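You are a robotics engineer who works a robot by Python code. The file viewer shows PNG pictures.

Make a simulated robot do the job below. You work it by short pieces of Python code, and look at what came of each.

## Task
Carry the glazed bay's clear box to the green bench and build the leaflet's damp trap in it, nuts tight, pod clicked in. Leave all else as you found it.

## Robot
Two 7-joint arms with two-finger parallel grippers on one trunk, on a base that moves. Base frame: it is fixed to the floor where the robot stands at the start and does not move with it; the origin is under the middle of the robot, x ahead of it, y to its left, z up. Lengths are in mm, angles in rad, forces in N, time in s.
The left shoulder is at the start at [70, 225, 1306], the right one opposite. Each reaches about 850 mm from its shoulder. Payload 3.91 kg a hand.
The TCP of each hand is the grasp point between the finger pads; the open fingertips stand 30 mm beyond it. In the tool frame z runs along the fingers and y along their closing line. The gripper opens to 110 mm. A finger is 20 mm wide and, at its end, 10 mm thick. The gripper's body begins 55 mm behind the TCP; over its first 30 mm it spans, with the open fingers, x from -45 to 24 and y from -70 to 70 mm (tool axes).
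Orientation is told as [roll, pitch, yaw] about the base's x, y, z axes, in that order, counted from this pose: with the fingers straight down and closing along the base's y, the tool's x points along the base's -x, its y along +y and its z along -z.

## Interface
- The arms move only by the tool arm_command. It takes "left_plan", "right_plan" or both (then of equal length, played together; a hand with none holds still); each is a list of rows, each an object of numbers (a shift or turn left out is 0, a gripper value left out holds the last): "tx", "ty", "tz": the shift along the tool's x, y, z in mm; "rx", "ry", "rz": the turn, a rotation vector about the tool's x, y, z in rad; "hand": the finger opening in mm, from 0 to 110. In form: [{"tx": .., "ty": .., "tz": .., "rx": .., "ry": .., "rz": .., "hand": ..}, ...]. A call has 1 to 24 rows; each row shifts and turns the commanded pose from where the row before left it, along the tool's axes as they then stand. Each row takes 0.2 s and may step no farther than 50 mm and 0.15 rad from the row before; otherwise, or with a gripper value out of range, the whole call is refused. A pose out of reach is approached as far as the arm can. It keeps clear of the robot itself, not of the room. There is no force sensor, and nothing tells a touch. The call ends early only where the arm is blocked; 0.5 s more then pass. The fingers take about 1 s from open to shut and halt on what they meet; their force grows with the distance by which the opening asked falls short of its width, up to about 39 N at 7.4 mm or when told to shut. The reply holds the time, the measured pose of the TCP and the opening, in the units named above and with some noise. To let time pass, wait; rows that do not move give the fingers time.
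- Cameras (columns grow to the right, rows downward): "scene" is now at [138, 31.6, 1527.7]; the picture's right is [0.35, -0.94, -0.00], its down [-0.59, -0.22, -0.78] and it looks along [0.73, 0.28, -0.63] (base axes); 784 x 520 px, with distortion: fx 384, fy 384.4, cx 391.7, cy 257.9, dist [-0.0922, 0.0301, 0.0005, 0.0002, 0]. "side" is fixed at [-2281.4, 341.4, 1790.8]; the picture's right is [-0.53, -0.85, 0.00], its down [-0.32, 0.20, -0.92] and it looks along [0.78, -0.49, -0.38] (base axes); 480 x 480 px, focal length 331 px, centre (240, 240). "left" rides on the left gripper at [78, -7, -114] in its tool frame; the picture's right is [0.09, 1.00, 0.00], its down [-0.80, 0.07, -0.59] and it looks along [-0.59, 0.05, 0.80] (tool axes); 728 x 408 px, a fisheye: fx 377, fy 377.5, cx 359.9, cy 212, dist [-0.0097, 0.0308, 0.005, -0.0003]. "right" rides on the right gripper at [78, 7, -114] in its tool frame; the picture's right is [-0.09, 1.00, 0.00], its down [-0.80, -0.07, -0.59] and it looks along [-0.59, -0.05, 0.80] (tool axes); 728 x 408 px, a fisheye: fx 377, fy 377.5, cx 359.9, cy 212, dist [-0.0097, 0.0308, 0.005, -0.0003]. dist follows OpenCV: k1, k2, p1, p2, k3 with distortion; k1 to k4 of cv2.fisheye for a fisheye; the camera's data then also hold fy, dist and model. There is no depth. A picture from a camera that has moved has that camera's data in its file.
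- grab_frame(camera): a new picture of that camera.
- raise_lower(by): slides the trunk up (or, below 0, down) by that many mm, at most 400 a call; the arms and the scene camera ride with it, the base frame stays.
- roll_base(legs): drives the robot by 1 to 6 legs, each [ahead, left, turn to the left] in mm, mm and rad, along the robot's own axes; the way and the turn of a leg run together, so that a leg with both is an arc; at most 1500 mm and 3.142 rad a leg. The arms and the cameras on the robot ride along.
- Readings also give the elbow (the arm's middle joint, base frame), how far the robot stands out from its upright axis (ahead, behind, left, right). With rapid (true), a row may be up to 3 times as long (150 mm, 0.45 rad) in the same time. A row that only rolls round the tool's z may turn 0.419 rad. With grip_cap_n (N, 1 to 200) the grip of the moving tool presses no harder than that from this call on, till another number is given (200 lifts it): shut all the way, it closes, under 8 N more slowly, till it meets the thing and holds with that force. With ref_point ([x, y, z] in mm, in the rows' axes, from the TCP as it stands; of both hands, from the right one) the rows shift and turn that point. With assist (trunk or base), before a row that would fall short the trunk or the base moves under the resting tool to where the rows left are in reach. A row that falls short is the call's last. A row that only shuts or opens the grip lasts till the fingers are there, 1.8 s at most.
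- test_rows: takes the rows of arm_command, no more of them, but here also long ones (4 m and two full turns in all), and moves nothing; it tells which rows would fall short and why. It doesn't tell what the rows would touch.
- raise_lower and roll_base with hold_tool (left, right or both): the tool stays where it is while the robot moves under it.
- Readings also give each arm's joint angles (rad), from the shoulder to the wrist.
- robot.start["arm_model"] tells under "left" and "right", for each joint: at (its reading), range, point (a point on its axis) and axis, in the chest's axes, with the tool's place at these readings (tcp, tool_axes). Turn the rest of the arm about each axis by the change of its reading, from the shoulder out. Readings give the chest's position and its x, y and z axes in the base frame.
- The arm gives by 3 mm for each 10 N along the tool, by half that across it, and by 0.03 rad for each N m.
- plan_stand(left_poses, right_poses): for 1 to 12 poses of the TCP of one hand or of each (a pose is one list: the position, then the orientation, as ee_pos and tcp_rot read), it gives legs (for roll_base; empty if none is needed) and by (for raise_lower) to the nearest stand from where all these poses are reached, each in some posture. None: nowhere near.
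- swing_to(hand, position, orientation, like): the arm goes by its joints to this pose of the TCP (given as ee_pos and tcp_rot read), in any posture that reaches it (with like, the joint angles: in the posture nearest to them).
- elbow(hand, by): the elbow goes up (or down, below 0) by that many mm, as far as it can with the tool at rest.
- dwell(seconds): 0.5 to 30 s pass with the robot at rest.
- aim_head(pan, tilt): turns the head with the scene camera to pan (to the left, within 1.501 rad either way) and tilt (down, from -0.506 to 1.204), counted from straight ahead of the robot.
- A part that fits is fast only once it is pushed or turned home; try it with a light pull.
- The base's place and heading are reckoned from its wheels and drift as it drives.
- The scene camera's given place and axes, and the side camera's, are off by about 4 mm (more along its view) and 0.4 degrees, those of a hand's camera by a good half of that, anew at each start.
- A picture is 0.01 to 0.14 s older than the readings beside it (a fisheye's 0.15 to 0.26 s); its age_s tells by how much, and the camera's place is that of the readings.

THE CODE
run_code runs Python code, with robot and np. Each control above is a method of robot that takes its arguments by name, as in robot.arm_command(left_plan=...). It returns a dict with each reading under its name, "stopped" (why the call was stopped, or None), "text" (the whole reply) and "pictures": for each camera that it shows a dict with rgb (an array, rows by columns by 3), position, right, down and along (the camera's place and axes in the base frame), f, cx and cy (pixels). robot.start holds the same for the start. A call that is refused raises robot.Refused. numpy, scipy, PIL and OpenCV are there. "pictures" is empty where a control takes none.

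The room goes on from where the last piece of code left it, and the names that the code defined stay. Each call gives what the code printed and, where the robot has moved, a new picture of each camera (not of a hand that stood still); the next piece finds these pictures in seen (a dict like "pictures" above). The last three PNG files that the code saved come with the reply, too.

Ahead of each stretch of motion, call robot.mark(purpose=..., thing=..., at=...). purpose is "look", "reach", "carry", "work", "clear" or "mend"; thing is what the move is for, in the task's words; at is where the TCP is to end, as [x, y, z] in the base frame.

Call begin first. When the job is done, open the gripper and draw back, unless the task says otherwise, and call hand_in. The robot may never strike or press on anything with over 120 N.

Request:
begin()

```text
The code runs in /workdir/runs/start0.
clock: 0.0
left_ee_pos: [524.4, 110.6, 1165.4]
left_tcp_rot: [-0.001, 0.001, 0.001]
left_width: 110.2
left_joint angles: [2.094, 0.391, -1.93, 1.503, -1.461, 0.485, 2.623]
left_elbow: [321.6, 322.7, 1441.1]
right_ee_pos: [443.1, 11.8, 1261.7]
right_tcp_rot: [0.001, -0.002, 0.0]
right_width: 109.8
right_joint angles: [2.356, 0.127, -1.841, 1.532, -1.461, 0.778, 2.911]
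right_elbow: [284.0, -242.8, 1513.8]
trunk travel left (down, up): [-801.0, 139.0]
robot x, y, heading: [-0.9, -1.1, 0.001]
stands out: [576.0, 265.0, 399.0, 308.0]
chest position: [6.6, 1.1, 1305.6]
chest axes: [[1.0, 0.0, -0.0044], [0.0, 1.0, -0.0006], [0.0044, 0.0006, 1.0]]
head pan, tilt: [0.361, 0.675]
at 0 s; pictures: scene, right, left, side
```

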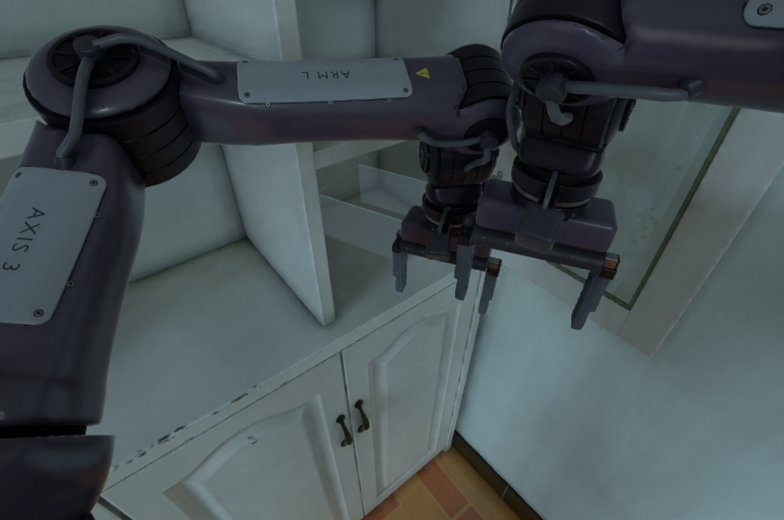

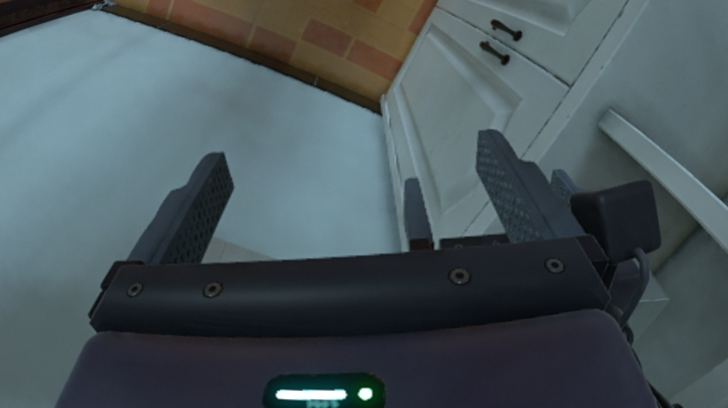

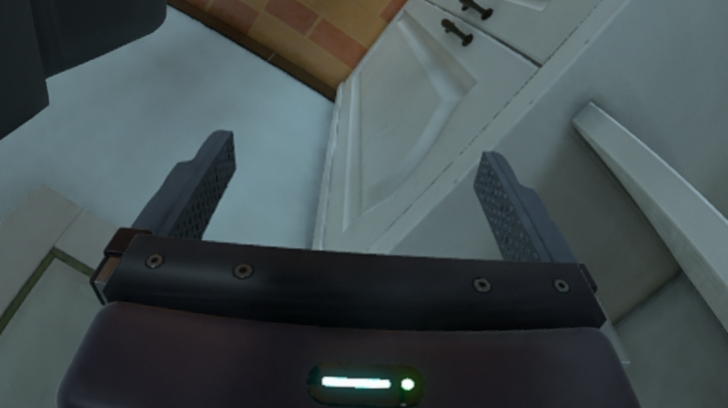

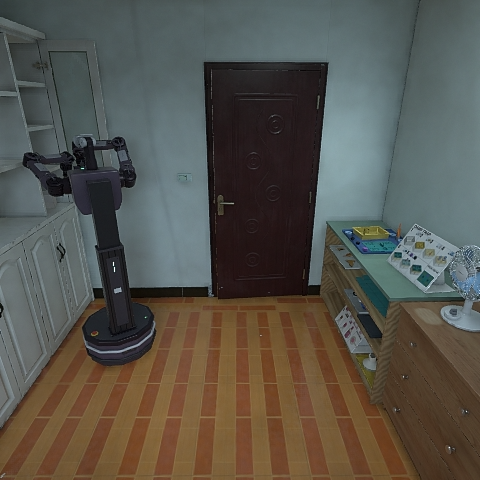

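```python
import numpy as np, cv2, json
from PIL import Image
print(robot.start.keys())
for k,v in robot.start.items():
    if k not in('pictures',): print(k, v)
P=robot.start['pictures']
for k,v in P.items():
    print(k,{a:b for a,b in v.items() if a!='rgb'})
def save(img,name,scale=2,box=None,gain=1.0):
    a=img
    if box: a=a[box[1]:box[3],box[0]:box[2]]
    a=np.clip(a.astype(float)*gain,0,255).astype(np.uint8)
    a=cv2.resize(a,None,fx=scale,fy=scale,interpolation=cv2.INTER_CUBIC)
    Image.fromarray(a).save(name)
save(P['side']['rgb'],'a.png',6,(300,190,480,380),1.3)
save(P['scene']['rgb'],'b.png',2,None,1.5)
save(P['side']['rgb'],'c.png',4,(0,0,240,380),1.3)
```

```text
dict_keys(['stopped', 'text', 'clock', 'left_ee_pos', 'left_tcp_rot', 'left_width', 'left_joint angles', 'left_elbow', 'right_ee_pos', 'right_tcp_rot', 'right_width', 'right_joint angles', 'right_elbow', 'trunk travel left (down, up)', 'robot x, y, heading', 'stands out', 'chest position', 'chest axes', 'head pan, tilt', 'pictures', 'arm_model'])
stopped None
text clock: 0.0
left_ee_pos: [524.4, 110.6, 1165.4]
left_tcp_rot: [-0.001, 0.001, 0.001]
left_width: 110.2
left_joint angles: [2.094, 0.391, -1.93, 1.503, -1.461, 0.485, 2.623]
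left_elbow: [321.6, 322.7, 1441.1]
right_ee_pos: [443.1, 11.8, 1261.7]
right_tcp_rot: [0.001, -0.002, 0.0]
right_width: 109.8
right_joint angles: [2.356, 0.127, -1.841, 1.532, -1.461, 0.778, 2.911]
right_elbow: [284.0, -242.8, 1513.8]
trunk travel left (down, up): [-801.0, 139.0]
robot x, y, heading: [-0.9, -1.1, 0.001]
stands out: [576.0, 265.0, 399.0, 308.0]
chest position: [6.6, 1.1, 1305.6]
chest axes: [[1.0, 0.0, -0.0044], [0.0, 1.0, -0.0006], [0.0044, 0.0006, 1.0]]
head pan, tilt: [0.361, 0.675]
clock 0.0
left_ee_pos [524.4, 110.6, 1165.4]
left_tcp_rot [-0.001, 0.001, 0.001]
left_width 110.2
left_joint angles [2.094, 0.391, -1.93, 1.503, -1.461, 0.485, 2.623]
left_elbow [321.6, 322.7, 1441.1]
right_ee_pos [443.1, 11.8, 1261.7]
right_tcp_rot [0.001, -0.002, 0.0]
right_width 109.8
right_joint angles [2.356, 0.127, -1.841, 1.532, -1.461, 0.778, 2.911]
right_elbow [284.0, -242.8, 1513.8]
trunk travel left (down, up) [-801.0, 139.0]
robot x, y, heading [-0.9, -1.1, 0.001]
stands out [576.0, 265.0, 399.0, 308.0]
chest position [6.6, 1.1, 1305.6]
chest axes [[1.0, 0.0, -0.0044], [0.0, 1.0, -0.0006], [0.0044, 0.0006, 1.0]]
head pan, tilt [0.361, 0.675]
arm_model {'left': {'at': [2.09422, 0.39078, -1.93033, 1.5029, -1.46154, 0.4859, 2.62253], 'range': [[-1.15192, 2.96706], [-0.40143, 2.56563], [-2.56563, 2.56563], [0.03491, 2.51327], [-1.46608, 1.46608], [-2.00713, 2.00713], [-3.00197, 3.00197]], 'point': [[64.2, 154.2, 0.6], [64.2, 224.2, 0.6], [136.1, 258.5, 42.5], [313.5, 321.1, 137.9], [482.2, 91.2, 120.9], [513.1, 108.6, 54.8], [513.6, 108.6, -0.2]], 'axis': [[0.0, -1.0, -0.0006], [-0.5036, -0.0005, 0.8639], [-0.7988, -0.3806, -0.4659], [0.3557, 0.3258, -0.876], [-0.764, -0.4385, -0.4733], [-0.4963, 0.8682, -0.0032], [-0.0077, -0.0008, 1.0]], 'slides': [False, False, False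, False, False, False, False], 'tcp': [514.6, 108.7, -135.2], 'tool_axes': [[-1.0, -0.0002, -0.0077], [-0.0002, 1.0, 0.0008], [0.0077, 0.0008, -1.0]]}, 'right': {'at': [2.35602, 0.12741, -1.84167, 1.5331, -1.46136, 0.77824, 2.91138], 'range': [[-1.15192, 2.96706], [-0.40143, 2.56563], [-2.56563, 2.56563], [0.03491, 2.51327], [-1.46608, 1.46608], [-2.00713, 2.00713], [-3.00197, 3.00197]], 'point': [[64.2, -155.8, 0.4], [64.2, -225.8, 0.4], [127.0, -237.2, 63.7], [279.2, -244.9, 209.6], [379.1, 22.7, 202.6], [430.8, 10.7, 149.6], [431.3, 10.8, 94.6]], 'axis': [[0.0, -1.0, -0.0006], [0.7102, 0.0004, -0.704], [0.6983, -0.1274, 0.7044], [-0.6603, 0.2651, 0.7026], [0.6874, -0.1633, 0.7077], [0.2284, 0.9736, 0.0028], [0.0084, 0.0009, -1.0]], 'slides': [False, False, False, False, False, False, False], 'tcp': [432.4, 10.9, -40.4], 'tool_axes': [[-1.0, 0.0003, -0.0084], [0.0003, 1.0, 0.0009], [0.0084, 0.0009, -1.0]]}}
scene {'position': array([ 138. ,   31.6, 1527.7]), 'right': array([ 0.3539, -0.9353, -0.001 ]), 'down': array([-0.5883, -0.2218, -0.7776]), 'along': array([ 0.7271,  0.2758, -0.6288]), 'f': 384.0, 'cx': 391.7, 'cy': 257.9, 'fy': 384.4, 'dist': array([-0.0922,  0.0301,  0.0005,  0.0002,  0.    ]), 'model': 'radial', 'age_s': 0.029}
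right {'position': array([ 367.5,   19.4, 1375.8]), 'right': array([ 8.720e-02,  9.962e-01, -1.000e-04]), 'down': array([ 0.8015, -0.0701,  0.594 ]), 'along': array([ 0.5917, -0.0519, -0.8045]), 'f': 377.0, 'cx': 359.9, 'cy': 212.0, 'fy': 377.5, 'dist': array([-0.0097,  0.0308,  0.005 , -0.0003]), 'model': 'fisheye', 'age_s': 0.222}
left {'position': array([ 448.7,  104.8, 1280.5]), 'right': array([-8.88e-02,  9.96e-01,  3.00e-04]), 'down': array([0.8019, 0.0712, 0.5933]), 'along': array([ 0.5909,  0.0529, -0.805 ]), 'f': 377.0, 'cx': 359.9, 'cy': 212.0, 'fy': 377.5, 'dist': array([-0.0097,  0.0308,  0.005 , -0.0003]), 'model': 'fisheye', 'age_s': 0.204}
side {'position': array([-2281.4,   341.4,  1790.8]), 'right': array([-0.5311, -0.8473,  0.    ]), 'down': array([-0.323 ,  0.2025, -0.9245]), 'along': array([ 0.7833, -0.491 , -0.3813]), 'f': 331.2, 'cx': 240.0, 'cy': 240.0, 'age_s': 0.042}
at 0 s; pictures: a.png, b.png, c.png
```

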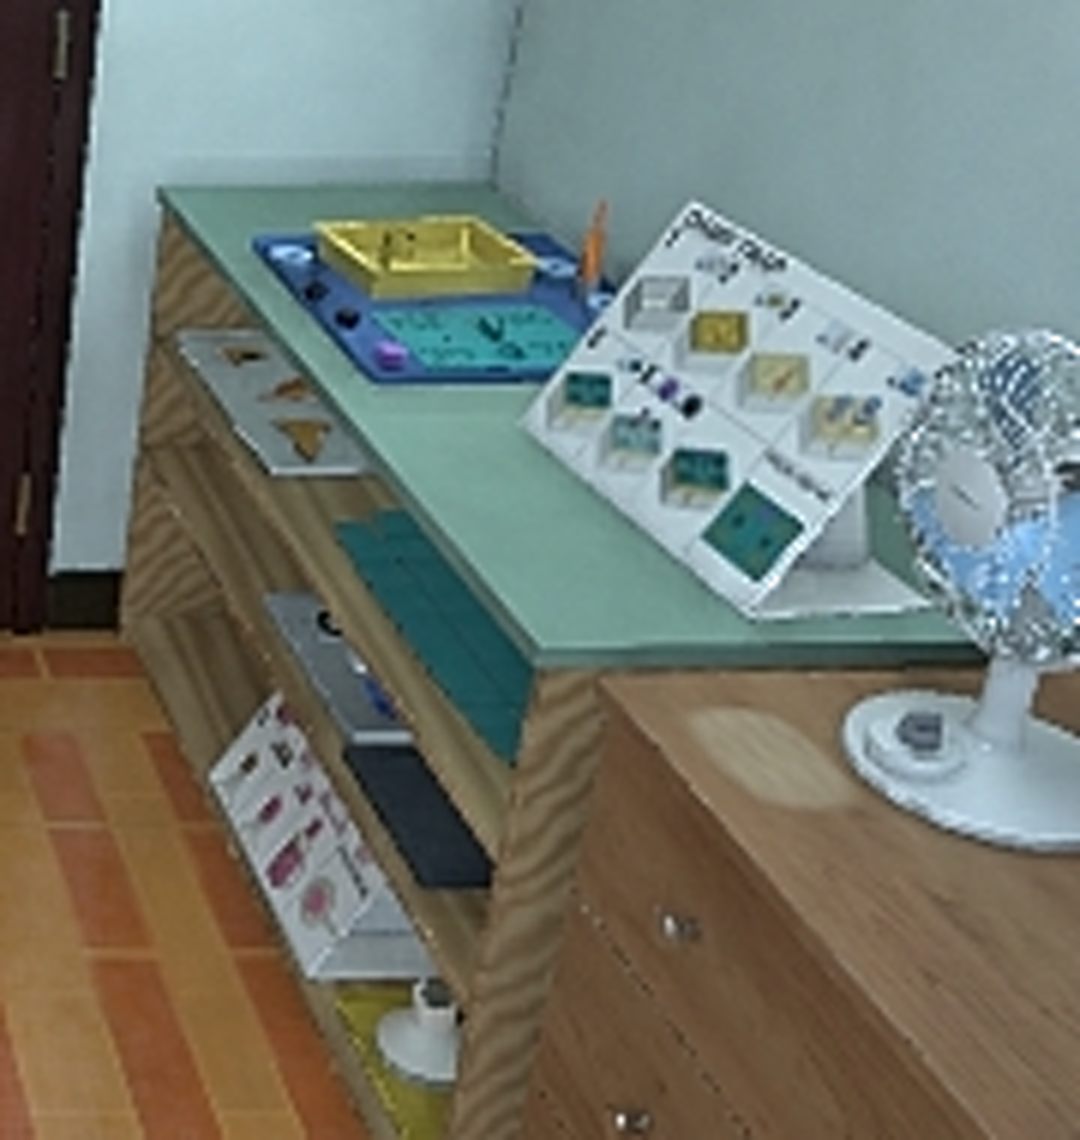

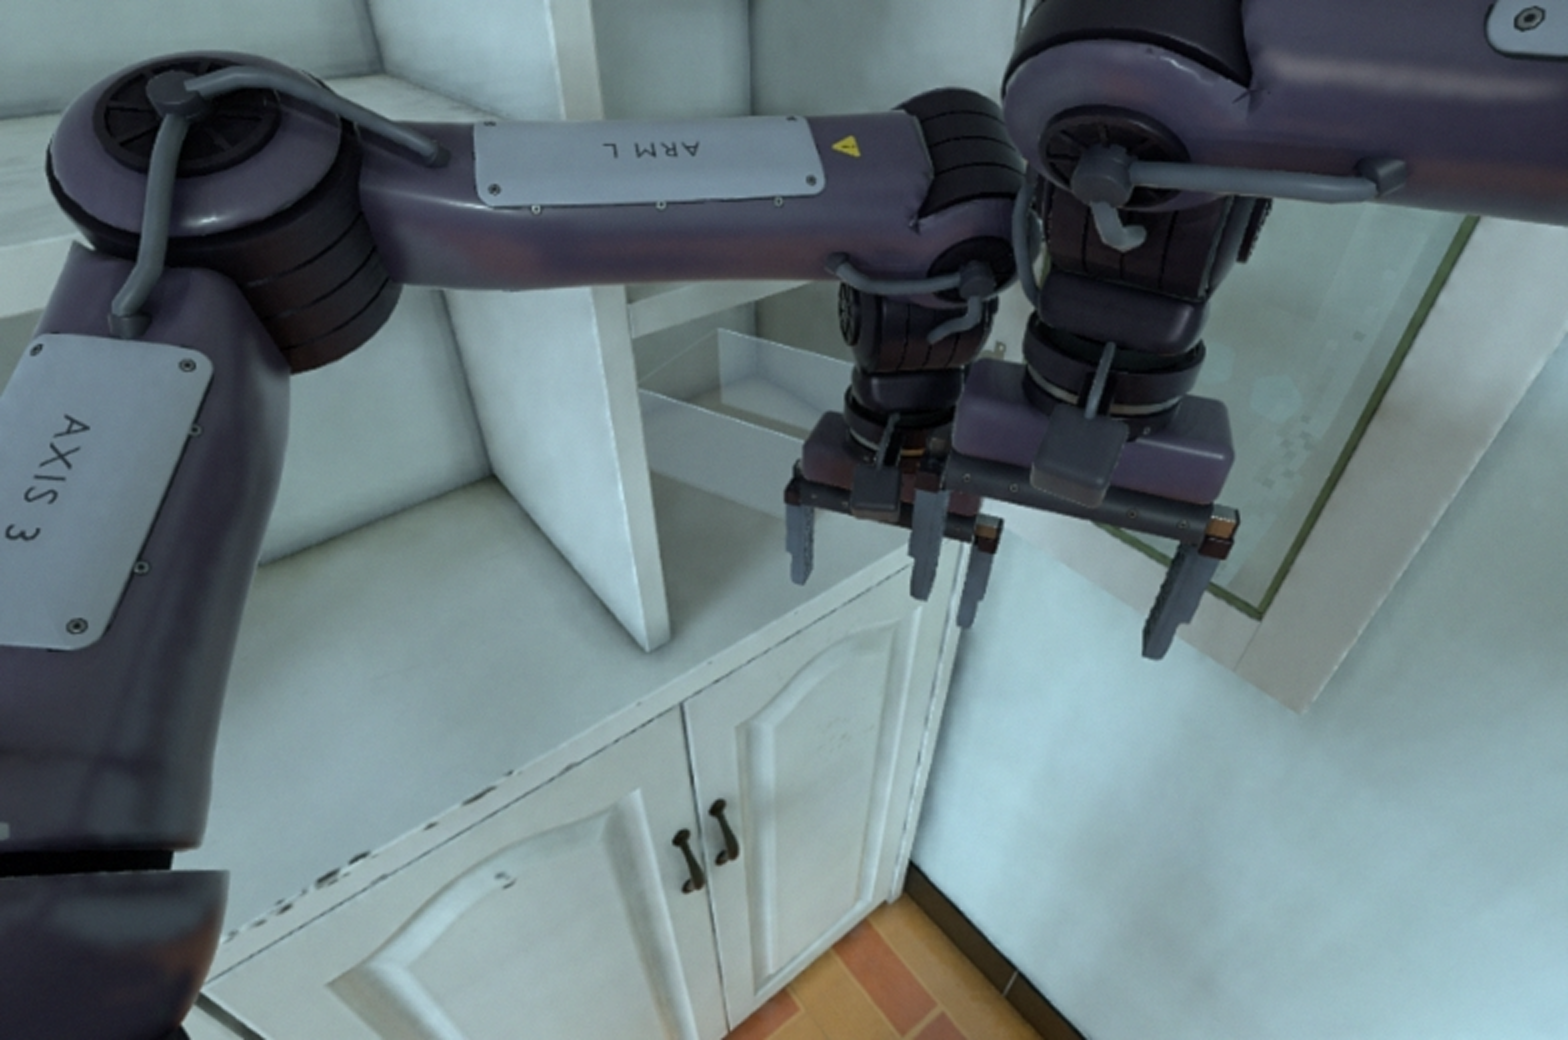

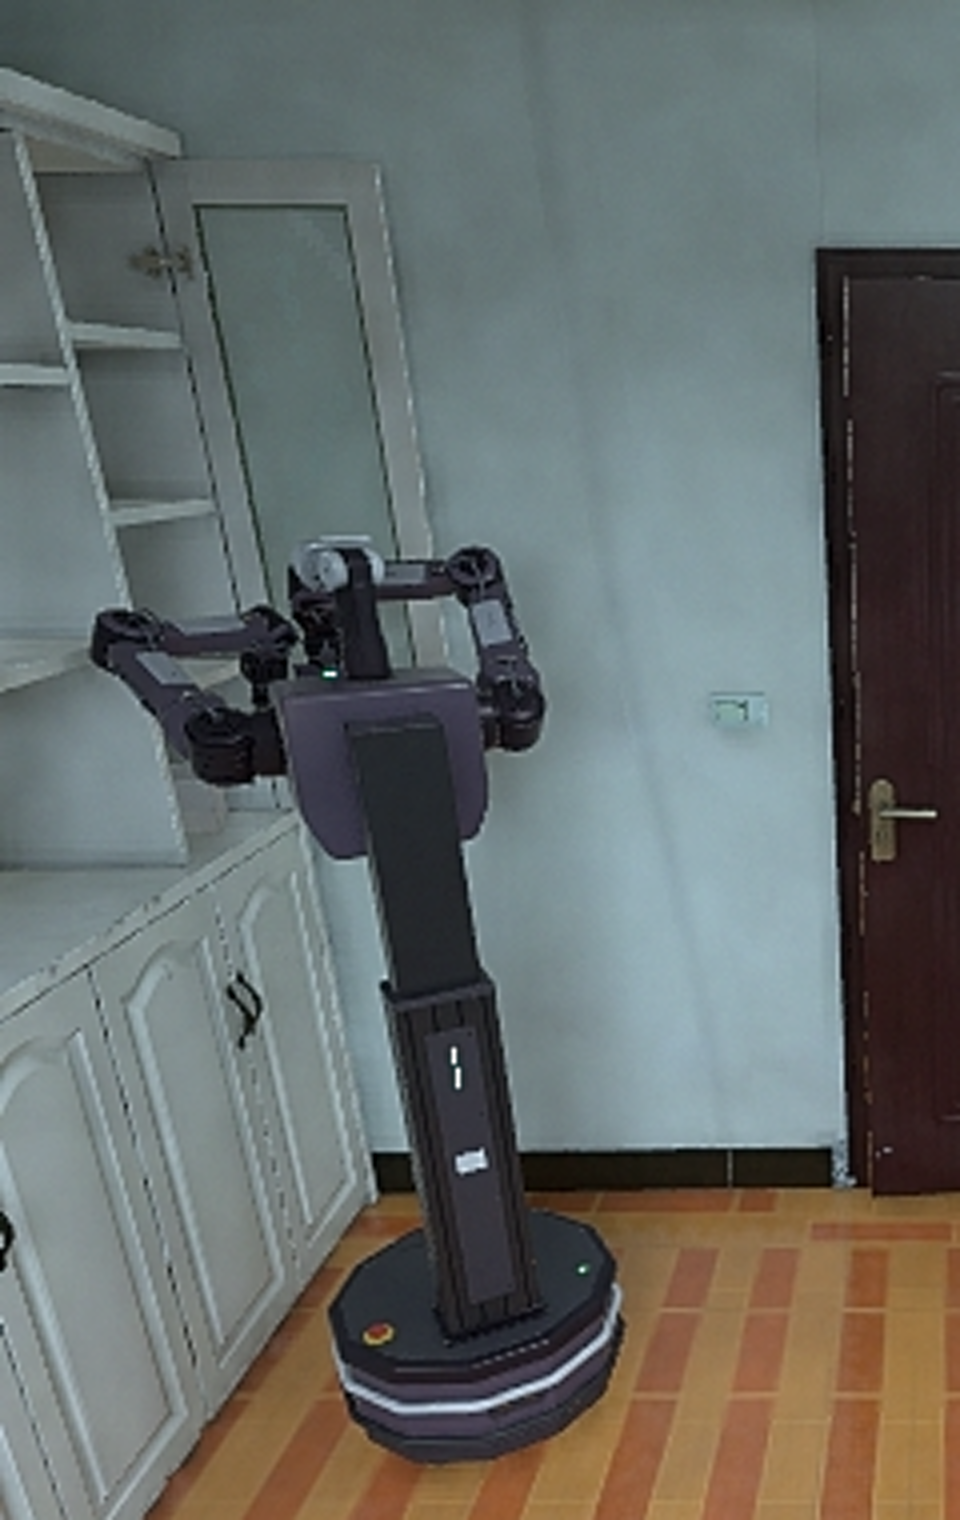

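```python
from scipy.spatial.transform import Rotation as Rot
np.set_printoptions(precision=1,suppress=True,linewidth=150)
def camR(c):
    R=np.array([c['right'],c['down'],c['along']],float).T
    U,_,Vt=np.linalg.svd(R); return U@Vt
def KD(c):
    K=np.array([[c['f'],0,c['cx']],[0,c.get('fy',c['f']),c['cy']],[0,0,1.]])
    return K,np.array(c.get('dist',np.zeros(5)),float)
def ray(c,u,v):
    K,D=KD(c); p=np.array([[[u,v]]],float)
    if c.get('model')=='fisheye': q=cv2.fisheye.undistortPoints(p,K,D)[0,0]
    else: q=cv2.undistortPointsIter(p,K,D,None,None,(3,50,1e-9))[0,0]
    d=camR(c)@np.array([q[0],q[1],1.]); return np.array(c['position'],float),d/np.linalg.norm(d)
def proj(c,X):
    X=np.atleast_2d(np.array(X,float)); K,D=KD(c)
    Xc=(X-np.array(c['position']))@camR(c)
    if c.get('model')=='fisheye':
        r=np.hypot(Xc[:,0],Xc[:,1]); th=np.arctan2(r,Xc[:,2])
        td=th*(1+D[0]*th**2+D[1]*th**4+D[2]*th**6+D[3]*th**8); s=td/np.maximum(r,1e-9)
        return np.c_[K[0,0]*Xc[:,0]*s+K[0,2],K[1,1]*Xc[:,1]*s+K[1,2]]
    return cv2.projectPoints(Xc.reshape(-1,1,3),np.zeros(3),np.zeros(3),K,D)[0].reshape(-1,2)
def onz(c,u,v,z):
    o,d=ray(c,u,v); return o+d*(z-o[2])/d[2]
def onplane(c,u,v,p0,n):
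    o,d=ray(c,u,v); n=np.array(n,float); return o+d*((np.array(p0)-o)@n)/(d@n)
def tri(*obs):
    A=np.zeros((3,3));b=np.zeros(3);rs=[]
    for c,u,v in obs:
        o,d=ray(c,u,v);M=np.eye(3)-np.outer(d,d);A+=M;b+=M@o;rs.append((o,M))
    X=np.linalg.solve(A,b)
    return X,np.array([np.linalg.norm(M@(X-o)) for o,M in rs])
S,SD,L,Rr=P['scene'],P['side'],P['left'],P['right']
# divider foot
print('divider foot',tri((S,325,325),(SD,46,216),(L,574,122)))
print('divider foot2',tri((S,334.5,320),(L,591,101),(Rr,610,109)))
print('door outer bottom corner',tri((S,651,357),(L,43,184)))
print('floor corner',onz(S,452,447,0),onz(SD,93,300,0), onz(L,335,100,0))
for p in [(38,379),(53,354),(93,300),(210,297),(320,294),(373,404),(418,478),(0,432)]: print(p,onz(SD,*p,0))
```

```text
divider foot (array([539.4, 313.8, 991.9]), array([6.3, 6.9, 5.6]))
divider foot2 (array([ 500.7,  270.8, 1053. ]), array([1.2, 4. , 4.8]))
door outer bottom corner (array([ 655.8, -249.1,  992.9]), array([3.1, 3.1]))
floor corner [868.4  52.4   0. ] [853.3  86.    0. ] [904.5  57.    0. ]
(38, 379) [-19.4 599.3   0. ]
(53, 354) [207.2 487.6   0. ]
(93, 300) [853.3  86.    0. ]
(210, 297) [ 289.7 -916.     0. ]
(320, 294) [ -253.8 -1889.2     0. ]
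(373, 404) [-1406.2 -1218.8     0. ]
(418, 478) [-1826.3 -1030.2     0. ]
(0, 432) [-366.2  810.8    0. ]
at 0 s; pictures: none, as the robot has not moved
```

```python
from PIL import ImageDraw
def zoom(c,box,name,scale=None,gain=1.0,step=None,pts=None,lines=None,gamma=1.0,stretch=False,img=None,grid=False):
    a=(c['rgb'] if img is None else img)
    H,W=a.shape[:2]
    x0,y0,x1,y1=[int(v) for v in box]; x0=max(x0,0);y0=max(y0,0);x1=min(x1,W);y1=min(y1,H)
    if scale is None: scale=max(1,int(min(1400/(x1-x0),1100/(y1-y0))))
    a=a[y0:y1,x0:x1].astype(np.float32)
    if stretch:
        lo,hi=np.percentile(a,0.5),np.percentile(a,99.7); a=(a-lo)/(hi-lo)*255
    a=np.clip(a*gain,0,255); a=255*(a/255)**gamma
    a=cv2.resize(a,None,fx=scale,fy=scale,interpolation=cv2.INTER_CUBIC)
    im=Image.fromarray(np.clip(a,0,255).astype(np.uint8)); d=ImageDraw.Draw(im)
    if step is None: step=5 if scale>=12 else 10 if scale>=5 else 20 if scale>=3 else 50
    T=lambda p:((p[0]-x0+.5)*scale,(p[1]-y0+.5)*scale)
    for x in range(-(-x0//step)*step,x1,step):
        X=T((x,0))[0]; d.line([(X,0),(X,8)],fill=(255,255,0)); d.text((X-8,9),str(x),fill=(255,255,0))
        d.line([(X,im.size[1]-8),(X,im.size[1])],fill=(255,255,0))
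    for y in range(-(-y0//step)*step,y1,step):
        Y=T((0,y))[1]; d.line([(0,Y),(8,Y)],fill=(255,255,0)); d.text((10,Y-5),str(y),fill=(255,255,0))
        d.line([(im.size[0]-8,Y),(im.size[0],Y)],fill=(255,255,0))
    if grid:
        for x in range(-(-x0//step)*step,x1,step):
            for y in range(-(-y0//step)*step,y1,step):
                X,Y=T((x,y)); d.rectangle([X-1,Y-1,X,Y],fill=(255,255,0))
    if pts is not None:
        for p in np.atleast_2d(pts):
            X,Y=T(p); d.line([(X-5,Y),(X+5,Y)],fill=(255,0,0)); d.line([(X,Y-5),(X,Y+5)],fill=(255,0,0))
    if lines is not None:
        for l in lines: d.line([T(p) for p in l],fill=(255,0,0))
    im.save(name); print(name,'box',(x0,y0,x1,y1),'scale',scale)
def avg(cam,n=6):
    fr=[robot.grab_frame(camera=cam)['pictures'][cam] for i in range(n)]
    c=dict(fr[-1]); c['rgb']=np.mean([f['rgb'].astype(np.float32) for f in fr],0)
    for k in('position','right','down','along'): c[k]=np.mean([f[k] for f in fr],0)
    return c
S0=avg('scene');SD0=avg('side');L0=avg('left');R0=avg('right')
zoom(S0,(290,130,520,350),'a.png',stretch=True,grid=True)
zoom(SD0,(20,160,120,260),'b.png',stretch=True,grid=True)
zoom(R0,(500,60,728,408),'c.png',stretch=True,grid=True)
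```

```text
a.png box (290, 130, 520, 350) scale 5
b.png box (20, 160, 120, 260) scale 11
c.png box (500, 60, 728, 408) scale 3
at 0 s; pictures: a.png, b.png, c.png
```

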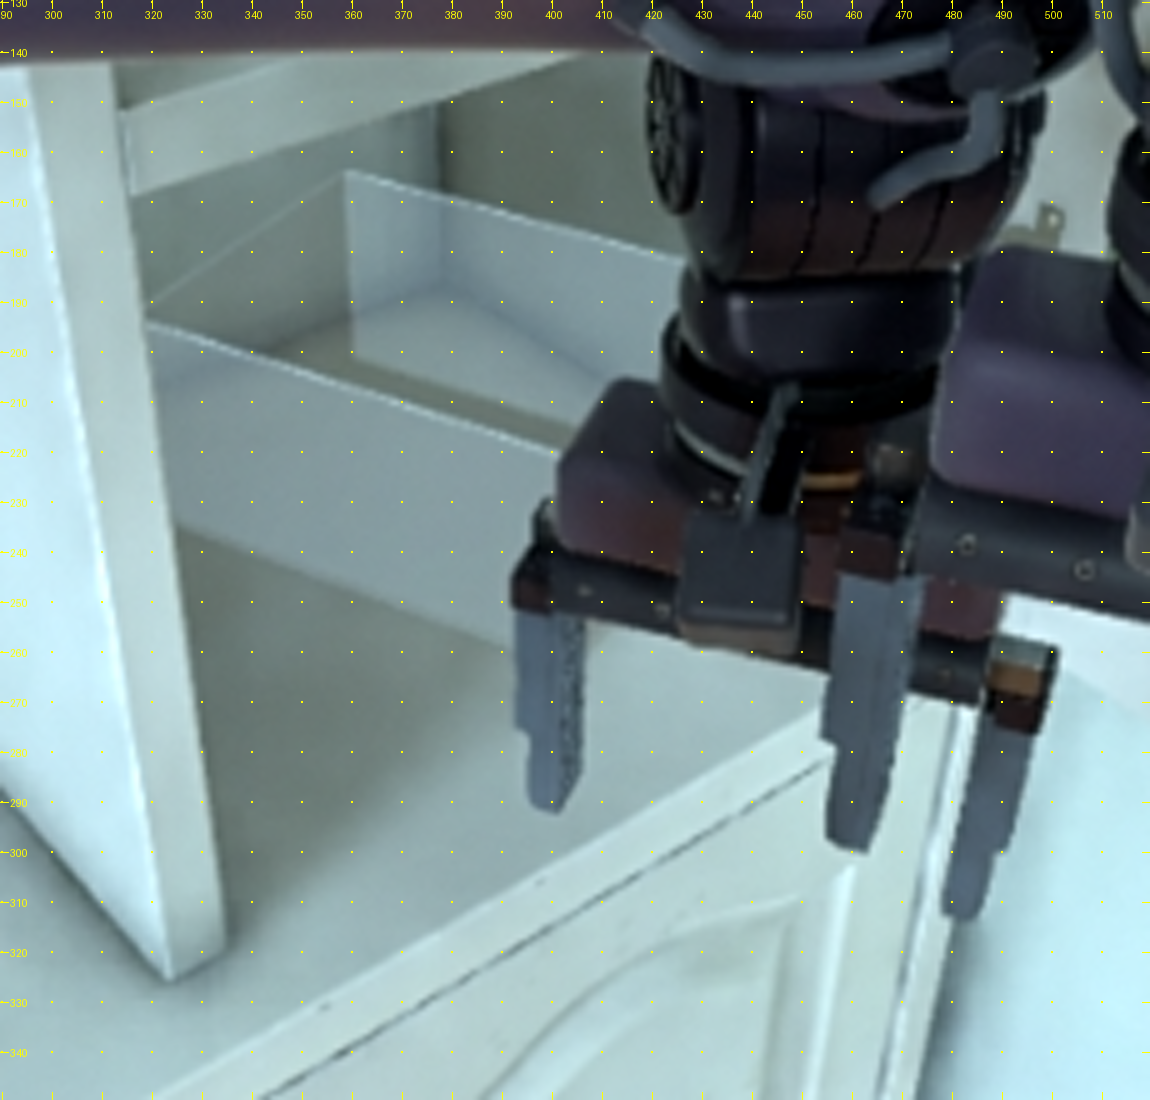

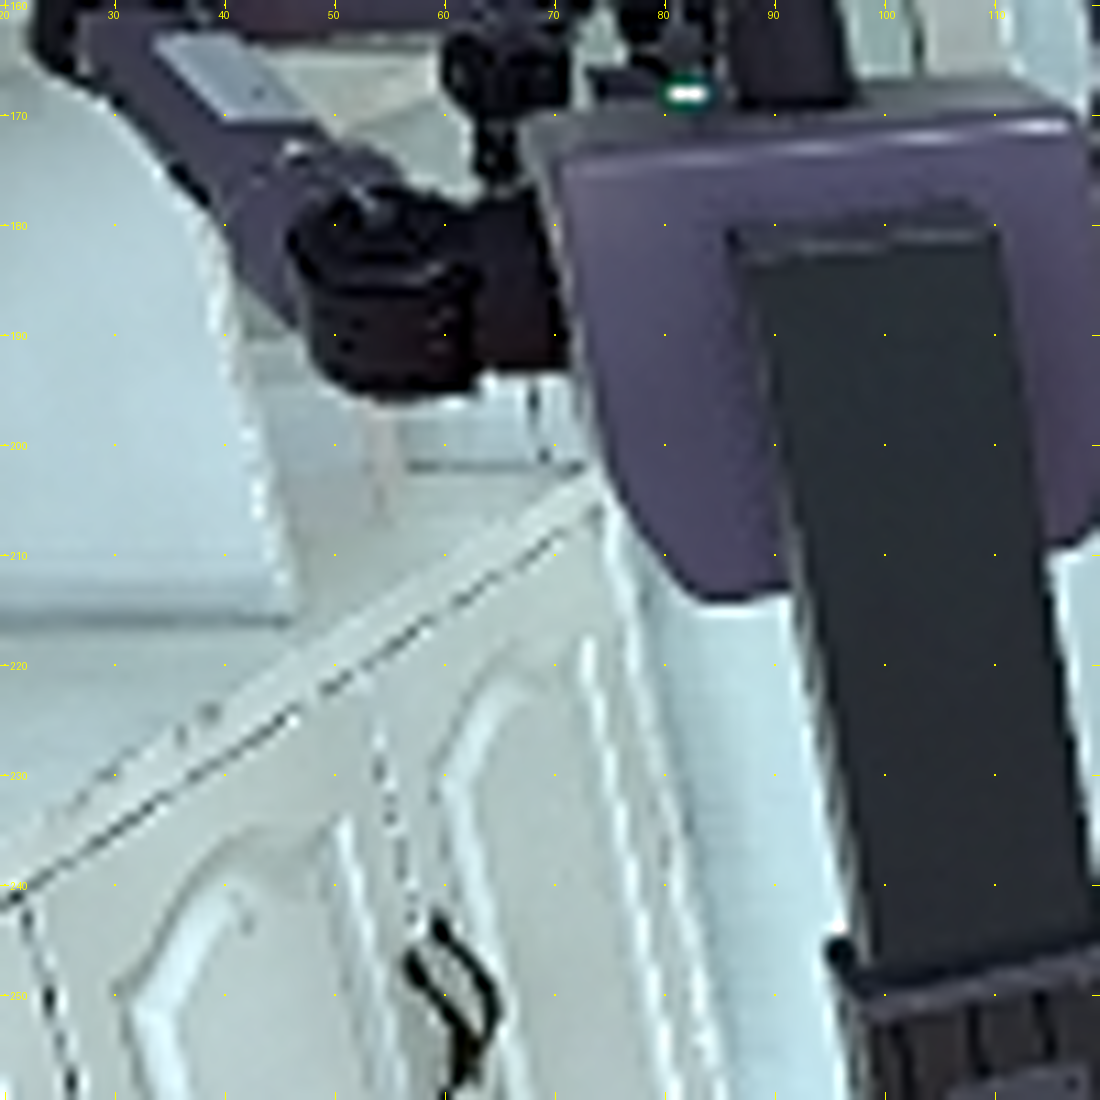

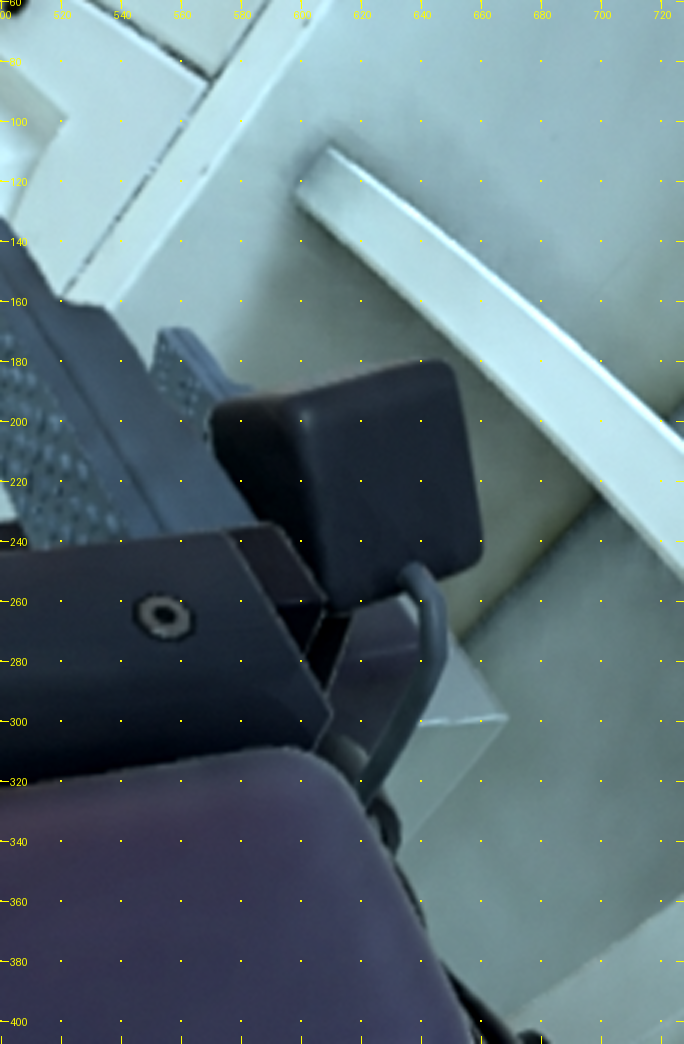

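```python
print('div foot near',tri((S0,323.5,325.5),(SD0,45.5,216),(R0,609,109)))
print('div foot far',tri((S0,334.7,319),(R0,598,125)))
print('crack top',tri((S0,341,351.5),(R0,570,87),(SD0,53.3,219.5)))
zoom(L0,(440,0,728,408),'a.png',stretch=True,grid=True,scale=3)
zoom(S0,(60,140,784,520),'b.png',stretch=True,grid=True,scale=2,step=20)
zoom(L0,(0,100,400,408),'c.png',stretch=True,grid=True,scale=3)
```

```text
div foot near (array([522.3, 314.2, 998.8]), array([4.5, 8.1, 6.1]))
div foot far (array([ 535.5,  291. , 1009.4]), array([2.2, 2.2]))
crack top (array([503.5, 270. , 968.7]), array([2.3, 5. , 7. ]))
a.png box (440, 0, 728, 408) scale 3
b.png box (60, 140, 784, 520) scale 2
c.png box (0, 100, 400, 408) scale 3
at 0 s; pictures: a.png, b.png, c.png
```

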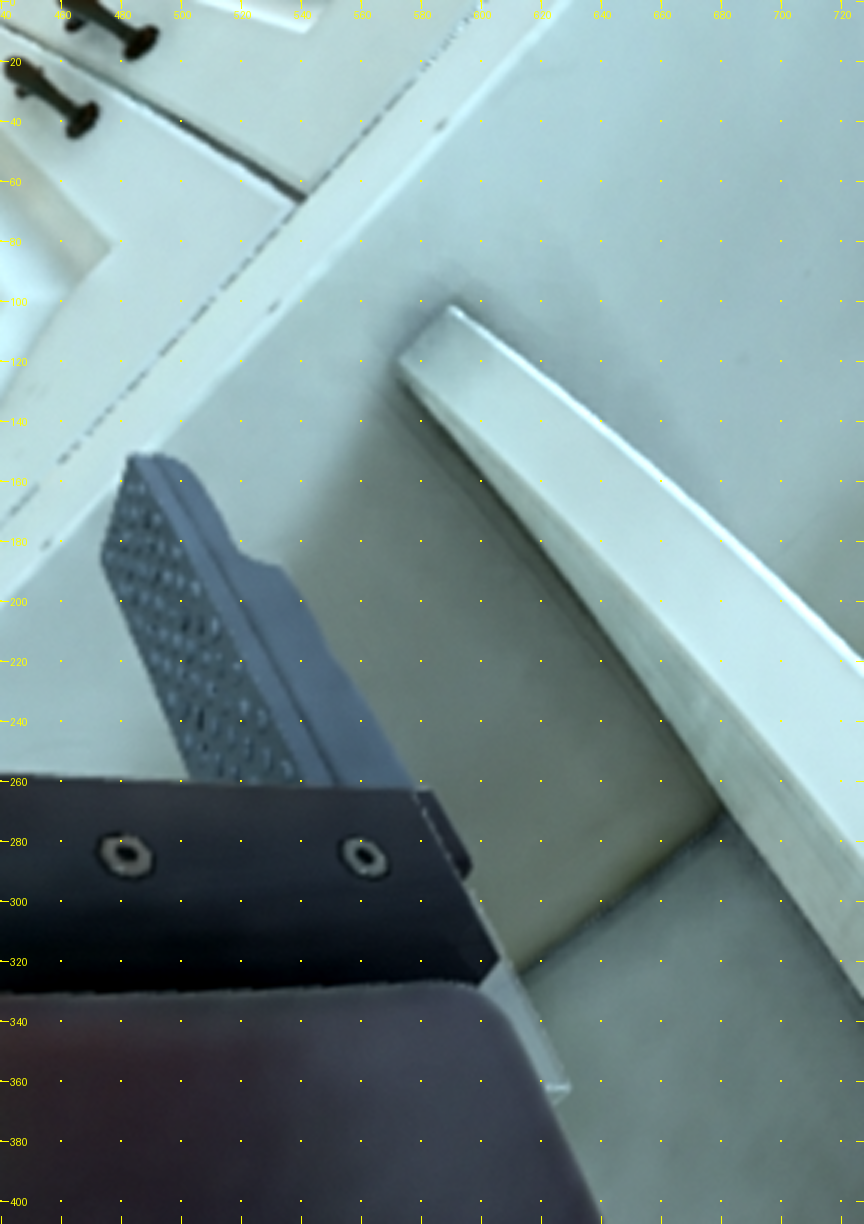

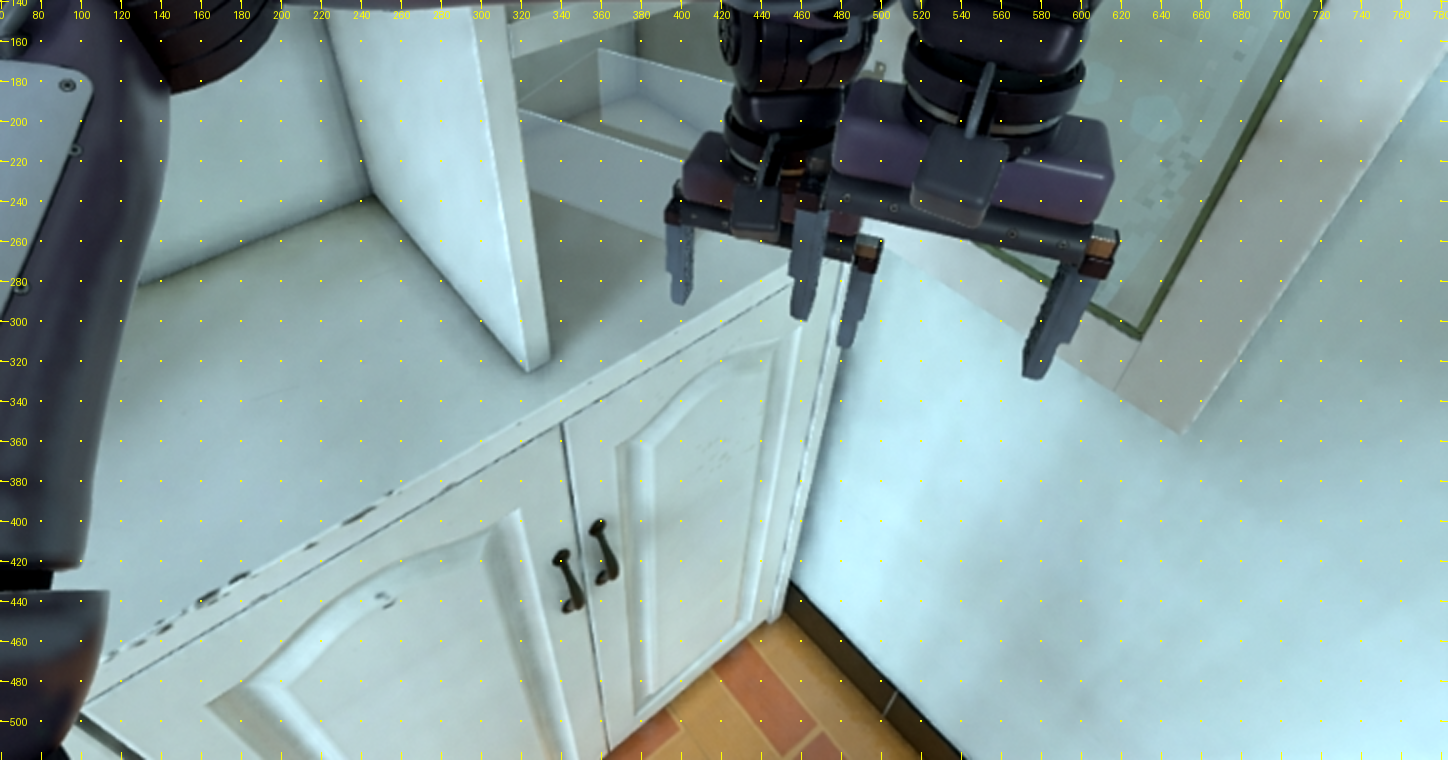

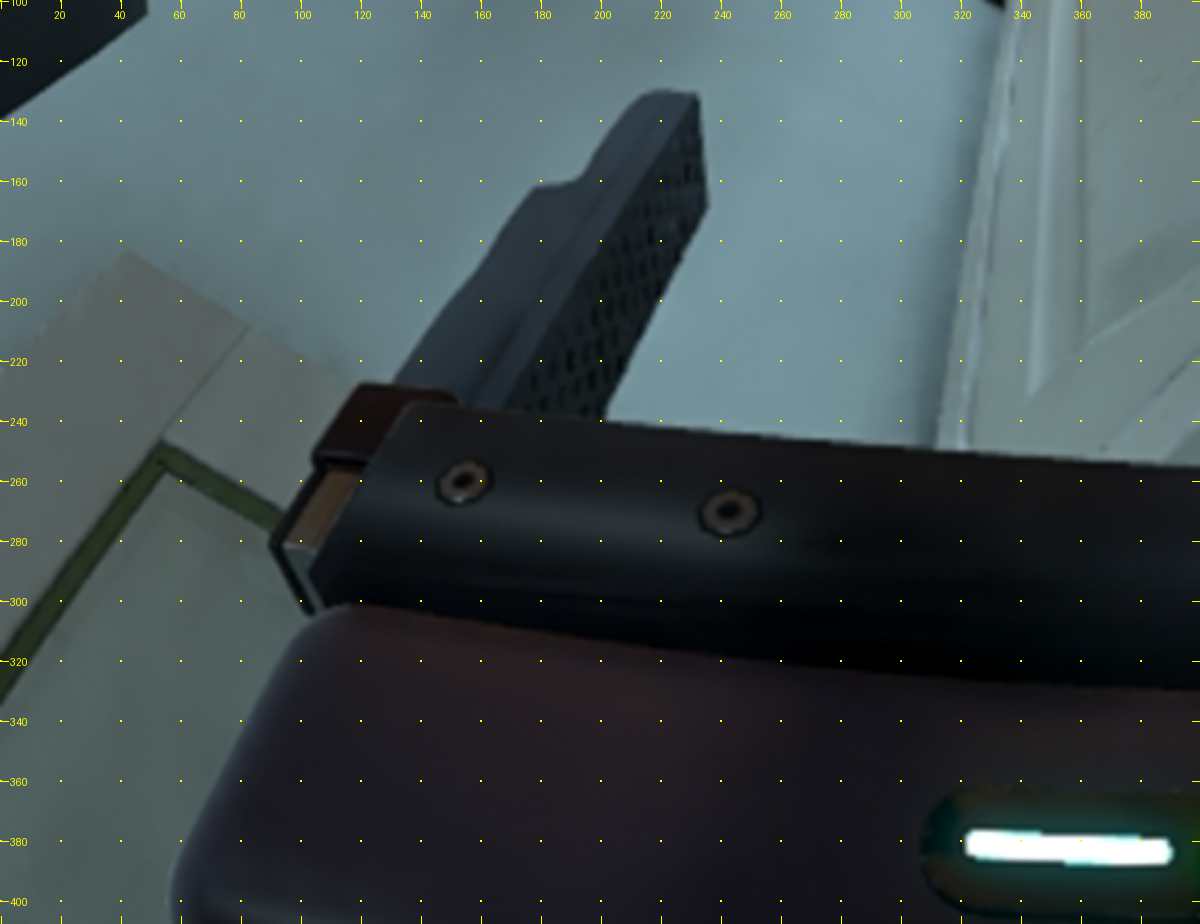

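```python
print('div foot near',tri((S0,323.5,325.5),(L0,591,102),(R0,609,109)))
print('div foot far',tri((S0,334.7,319),(L0,572,119),(R0,598,125)))
print('crack top',tri((S0,341,351.5),(R0,570,87),(L0,541,66)))
print('box near-back top corner',tri((R0,669,299),(L0,630,362)))
print('door corner',tri((S0,651,356.5),(L0,43,183)), tri((S0,630,310),(L0,53,246)))
zc=1000
a=onz(S0,112,470,zc);b=onz(S0,453,272,zc);print(a,b,np.arctan2(*(b-a)[[1,0]]))
a=onz(S0,130,282,zc);b=onz(S0,246,237,zc);print(a,b,np.arctan2(*(b-a)[[1,0]]))
a=onz(S0,323.5,325.5,zc);print(a,np.arctan2(*(b-a)[[1,0]]))
a=onz(SD0,93,300,0);b=onz(SD0,320,294.5,0);print(a,b,np.arctan2(*(b-a)[[1,0]]))
print('bay far back corner',onz(S0,378,186,zc))
print('box far-back bottom',onz(S0,360.5,201,zc),'near bottom edge',onz(S0,325,234,zc),onz(S0,391,259,zc),'far bottom edge',onz(S0,403,215,zc))
for z in (1060,1080,1100): print(z,onz(S0,358.5,164,z),onz(S0,425,182,z),onz(S0,319,194,z),onz(S0,400,220.5,z),onz(S0,320,189.5,z))
```

```text
div foot near (array([ 514.7,  303.2, 1010.4]), array([1.2, 2.2, 3.3]))
div foot far (array([ 533.7,  289.9, 1012.2]), array([1.9, 1.1, 2.8]))
crack top (array([502.1, 267.3, 969.8]), array([0.7, 3.1, 3.1]))
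box near-back top corner (array([ 760.1,  444.8, 1111.4]), array([1.1, 1.1]))
door corner (array([ 654.5, -248. ,  994.1]), array([4., 4.])) (array([ 685. , -192.2, 1060.6]), array([3., 3.]))
[ 190.4  455.4 1000. ] [ 749.6  126.3 1000. ] -0.5319646556984197
[ 478.4  750.9 1000. ] [ 699.9  615.5 1000. ] -0.5486749499955819
[ 523.6  309.6 1000. ] 1.0479020290552907
[853.3  86.    0. ] [ -260.7 -1882.3     0. ] -2.085793229128286
bay far back corner [1039.7  415.2 1000. ]
box far-back bottom [ 945.7  427.4 1000. ] near bottom edge [ 776.7  443.4 1000. ] [ 744.1  263.1 1000. ] far bottom edge [ 920.2  297.5 1000. ]
1060 [1037.1  471.8 1060. ] [ 999.9  266.5 1060. ] [ 849.2  492.3 1060. ] [ 807.8  266.  1060. ] [ 870.1  501.2 1060. ]
1080 [ 998.6  453.  1080. ] [ 963.   256.4 1080. ] [ 818.8  472.6 1080. ] [ 779.2  256.  1080. ] [ 838.8  481.1 1080. ]
1100 [ 960.2  434.1 1100. ] [ 926.2  246.4 1100. ] [ 788.4  452.9 1100. ] [ 750.5  245.9 1100. ] [ 807.5  461.  1100. ]
at 0 s; pictures: none, as the robot has not moved
```

```python
import time
TH=-0.53
eu=np.array([np.cos(TH),np.sin(TH),0]);ev=np.array([-np.sin(TH),np.cos(TH),0]);ez=np.array([0,0,1.])
RM=np.array([eu,ev,ez])
rm=lambda X:np.array(X)@RM.T
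mr=lambda X:np.array(X,float)@RM
zc=1011
print('div',rm([514.7,303.2,1010.4]),rm([533.7,289.9,1012]),'corner',rm(onz(S0,378,186,zc)),'edge',rm(onz(S0,112,470,zc)),rm(onz(S0,453,272,zc)))
print('door',rm([654.5,-248,994]),'floor corner',rm(onz(S0,452,447,0)))
for v in (520,540,560,600): print(v,[rm(onplane(S0,*p,mr([0,v,0]),ev)) for p in [(316,152),(316,168),(403,140)]])
print('box',rm([760.1,444.8,1111.4]),rm(onz(S0,360.5,201,zc)),rm(onz(S0,358.5,164,1111)),rm(onz(S0,400,220.5,1111)),rm(onz(S0,425,182,1111)))
for p in [(38,379),(53,354),(93,300),(210,297),(320,294),(373,404),(418,478),(0,432)]: print(p,rm(onz(SD0,*p,0)))
zoom(SD0,(300,200,480,420),'a.png',stretch=True,grid=True)
zoom(SD0,(0,20,120,220),'b.png',stretch=True,grid=True)
```

```text
div [ 290.8  521.8 1010.4] [ 313.9  519.9 1012. ] corner [ 675.   867.4 1011. ] edge [ -62.4  481.  1011. ] [ 572.9  479.8 1011. ]
door [690.1 116.9 994. ] floor corner [722.8 484.3   0. ]
520 [array([ 319.2,  520. , 1326.7]), array([ 316.4,  520. , 1305.1]), array([ 466. ,  520. , 1305.3])]
540 [array([ 329.5,  540. , 1317.2]), array([ 326.4,  540. , 1294.6]), array([ 483.2,  540. , 1294.8])]
560 [array([ 339.7,  560. , 1307.7]), array([ 336.5,  560. , 1284.1]), array([ 500.4,  560. , 1284.3])]
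600 [array([ 360.1,  600. , 1288.7]), array([ 356.7,  600. , 1263. ]), array([ 534.7,  600. , 1263.3])]
box [ 431.   768.  1111.4] [ 589.6  831.2 1011. ] [ 596.   840.3 1111. ] [ 512.4  578.9 1111. ] [ 659.9  665.8 1111. ]
(38, 379) [-319.6  507.3    0. ]
(53, 354) [-67.8 525.4   0. ]
(93, 300) [692.7 505.6   0. ]
(210, 297) [ 713.  -643.8    0. ]
(320, 294) [  736.1 -1758.3     0. ]
(373, 404) [ -597.1 -1762.4     0. ]
(418, 478) [-1054.9 -1812.1     0. ]
(0, 432) [-725.8  514.4    0. ]
a.png box (300, 200, 480, 420) scale 5
b.png box (0, 20, 120, 220) scale 5
at 0 s; pictures: a.png, b.png
```

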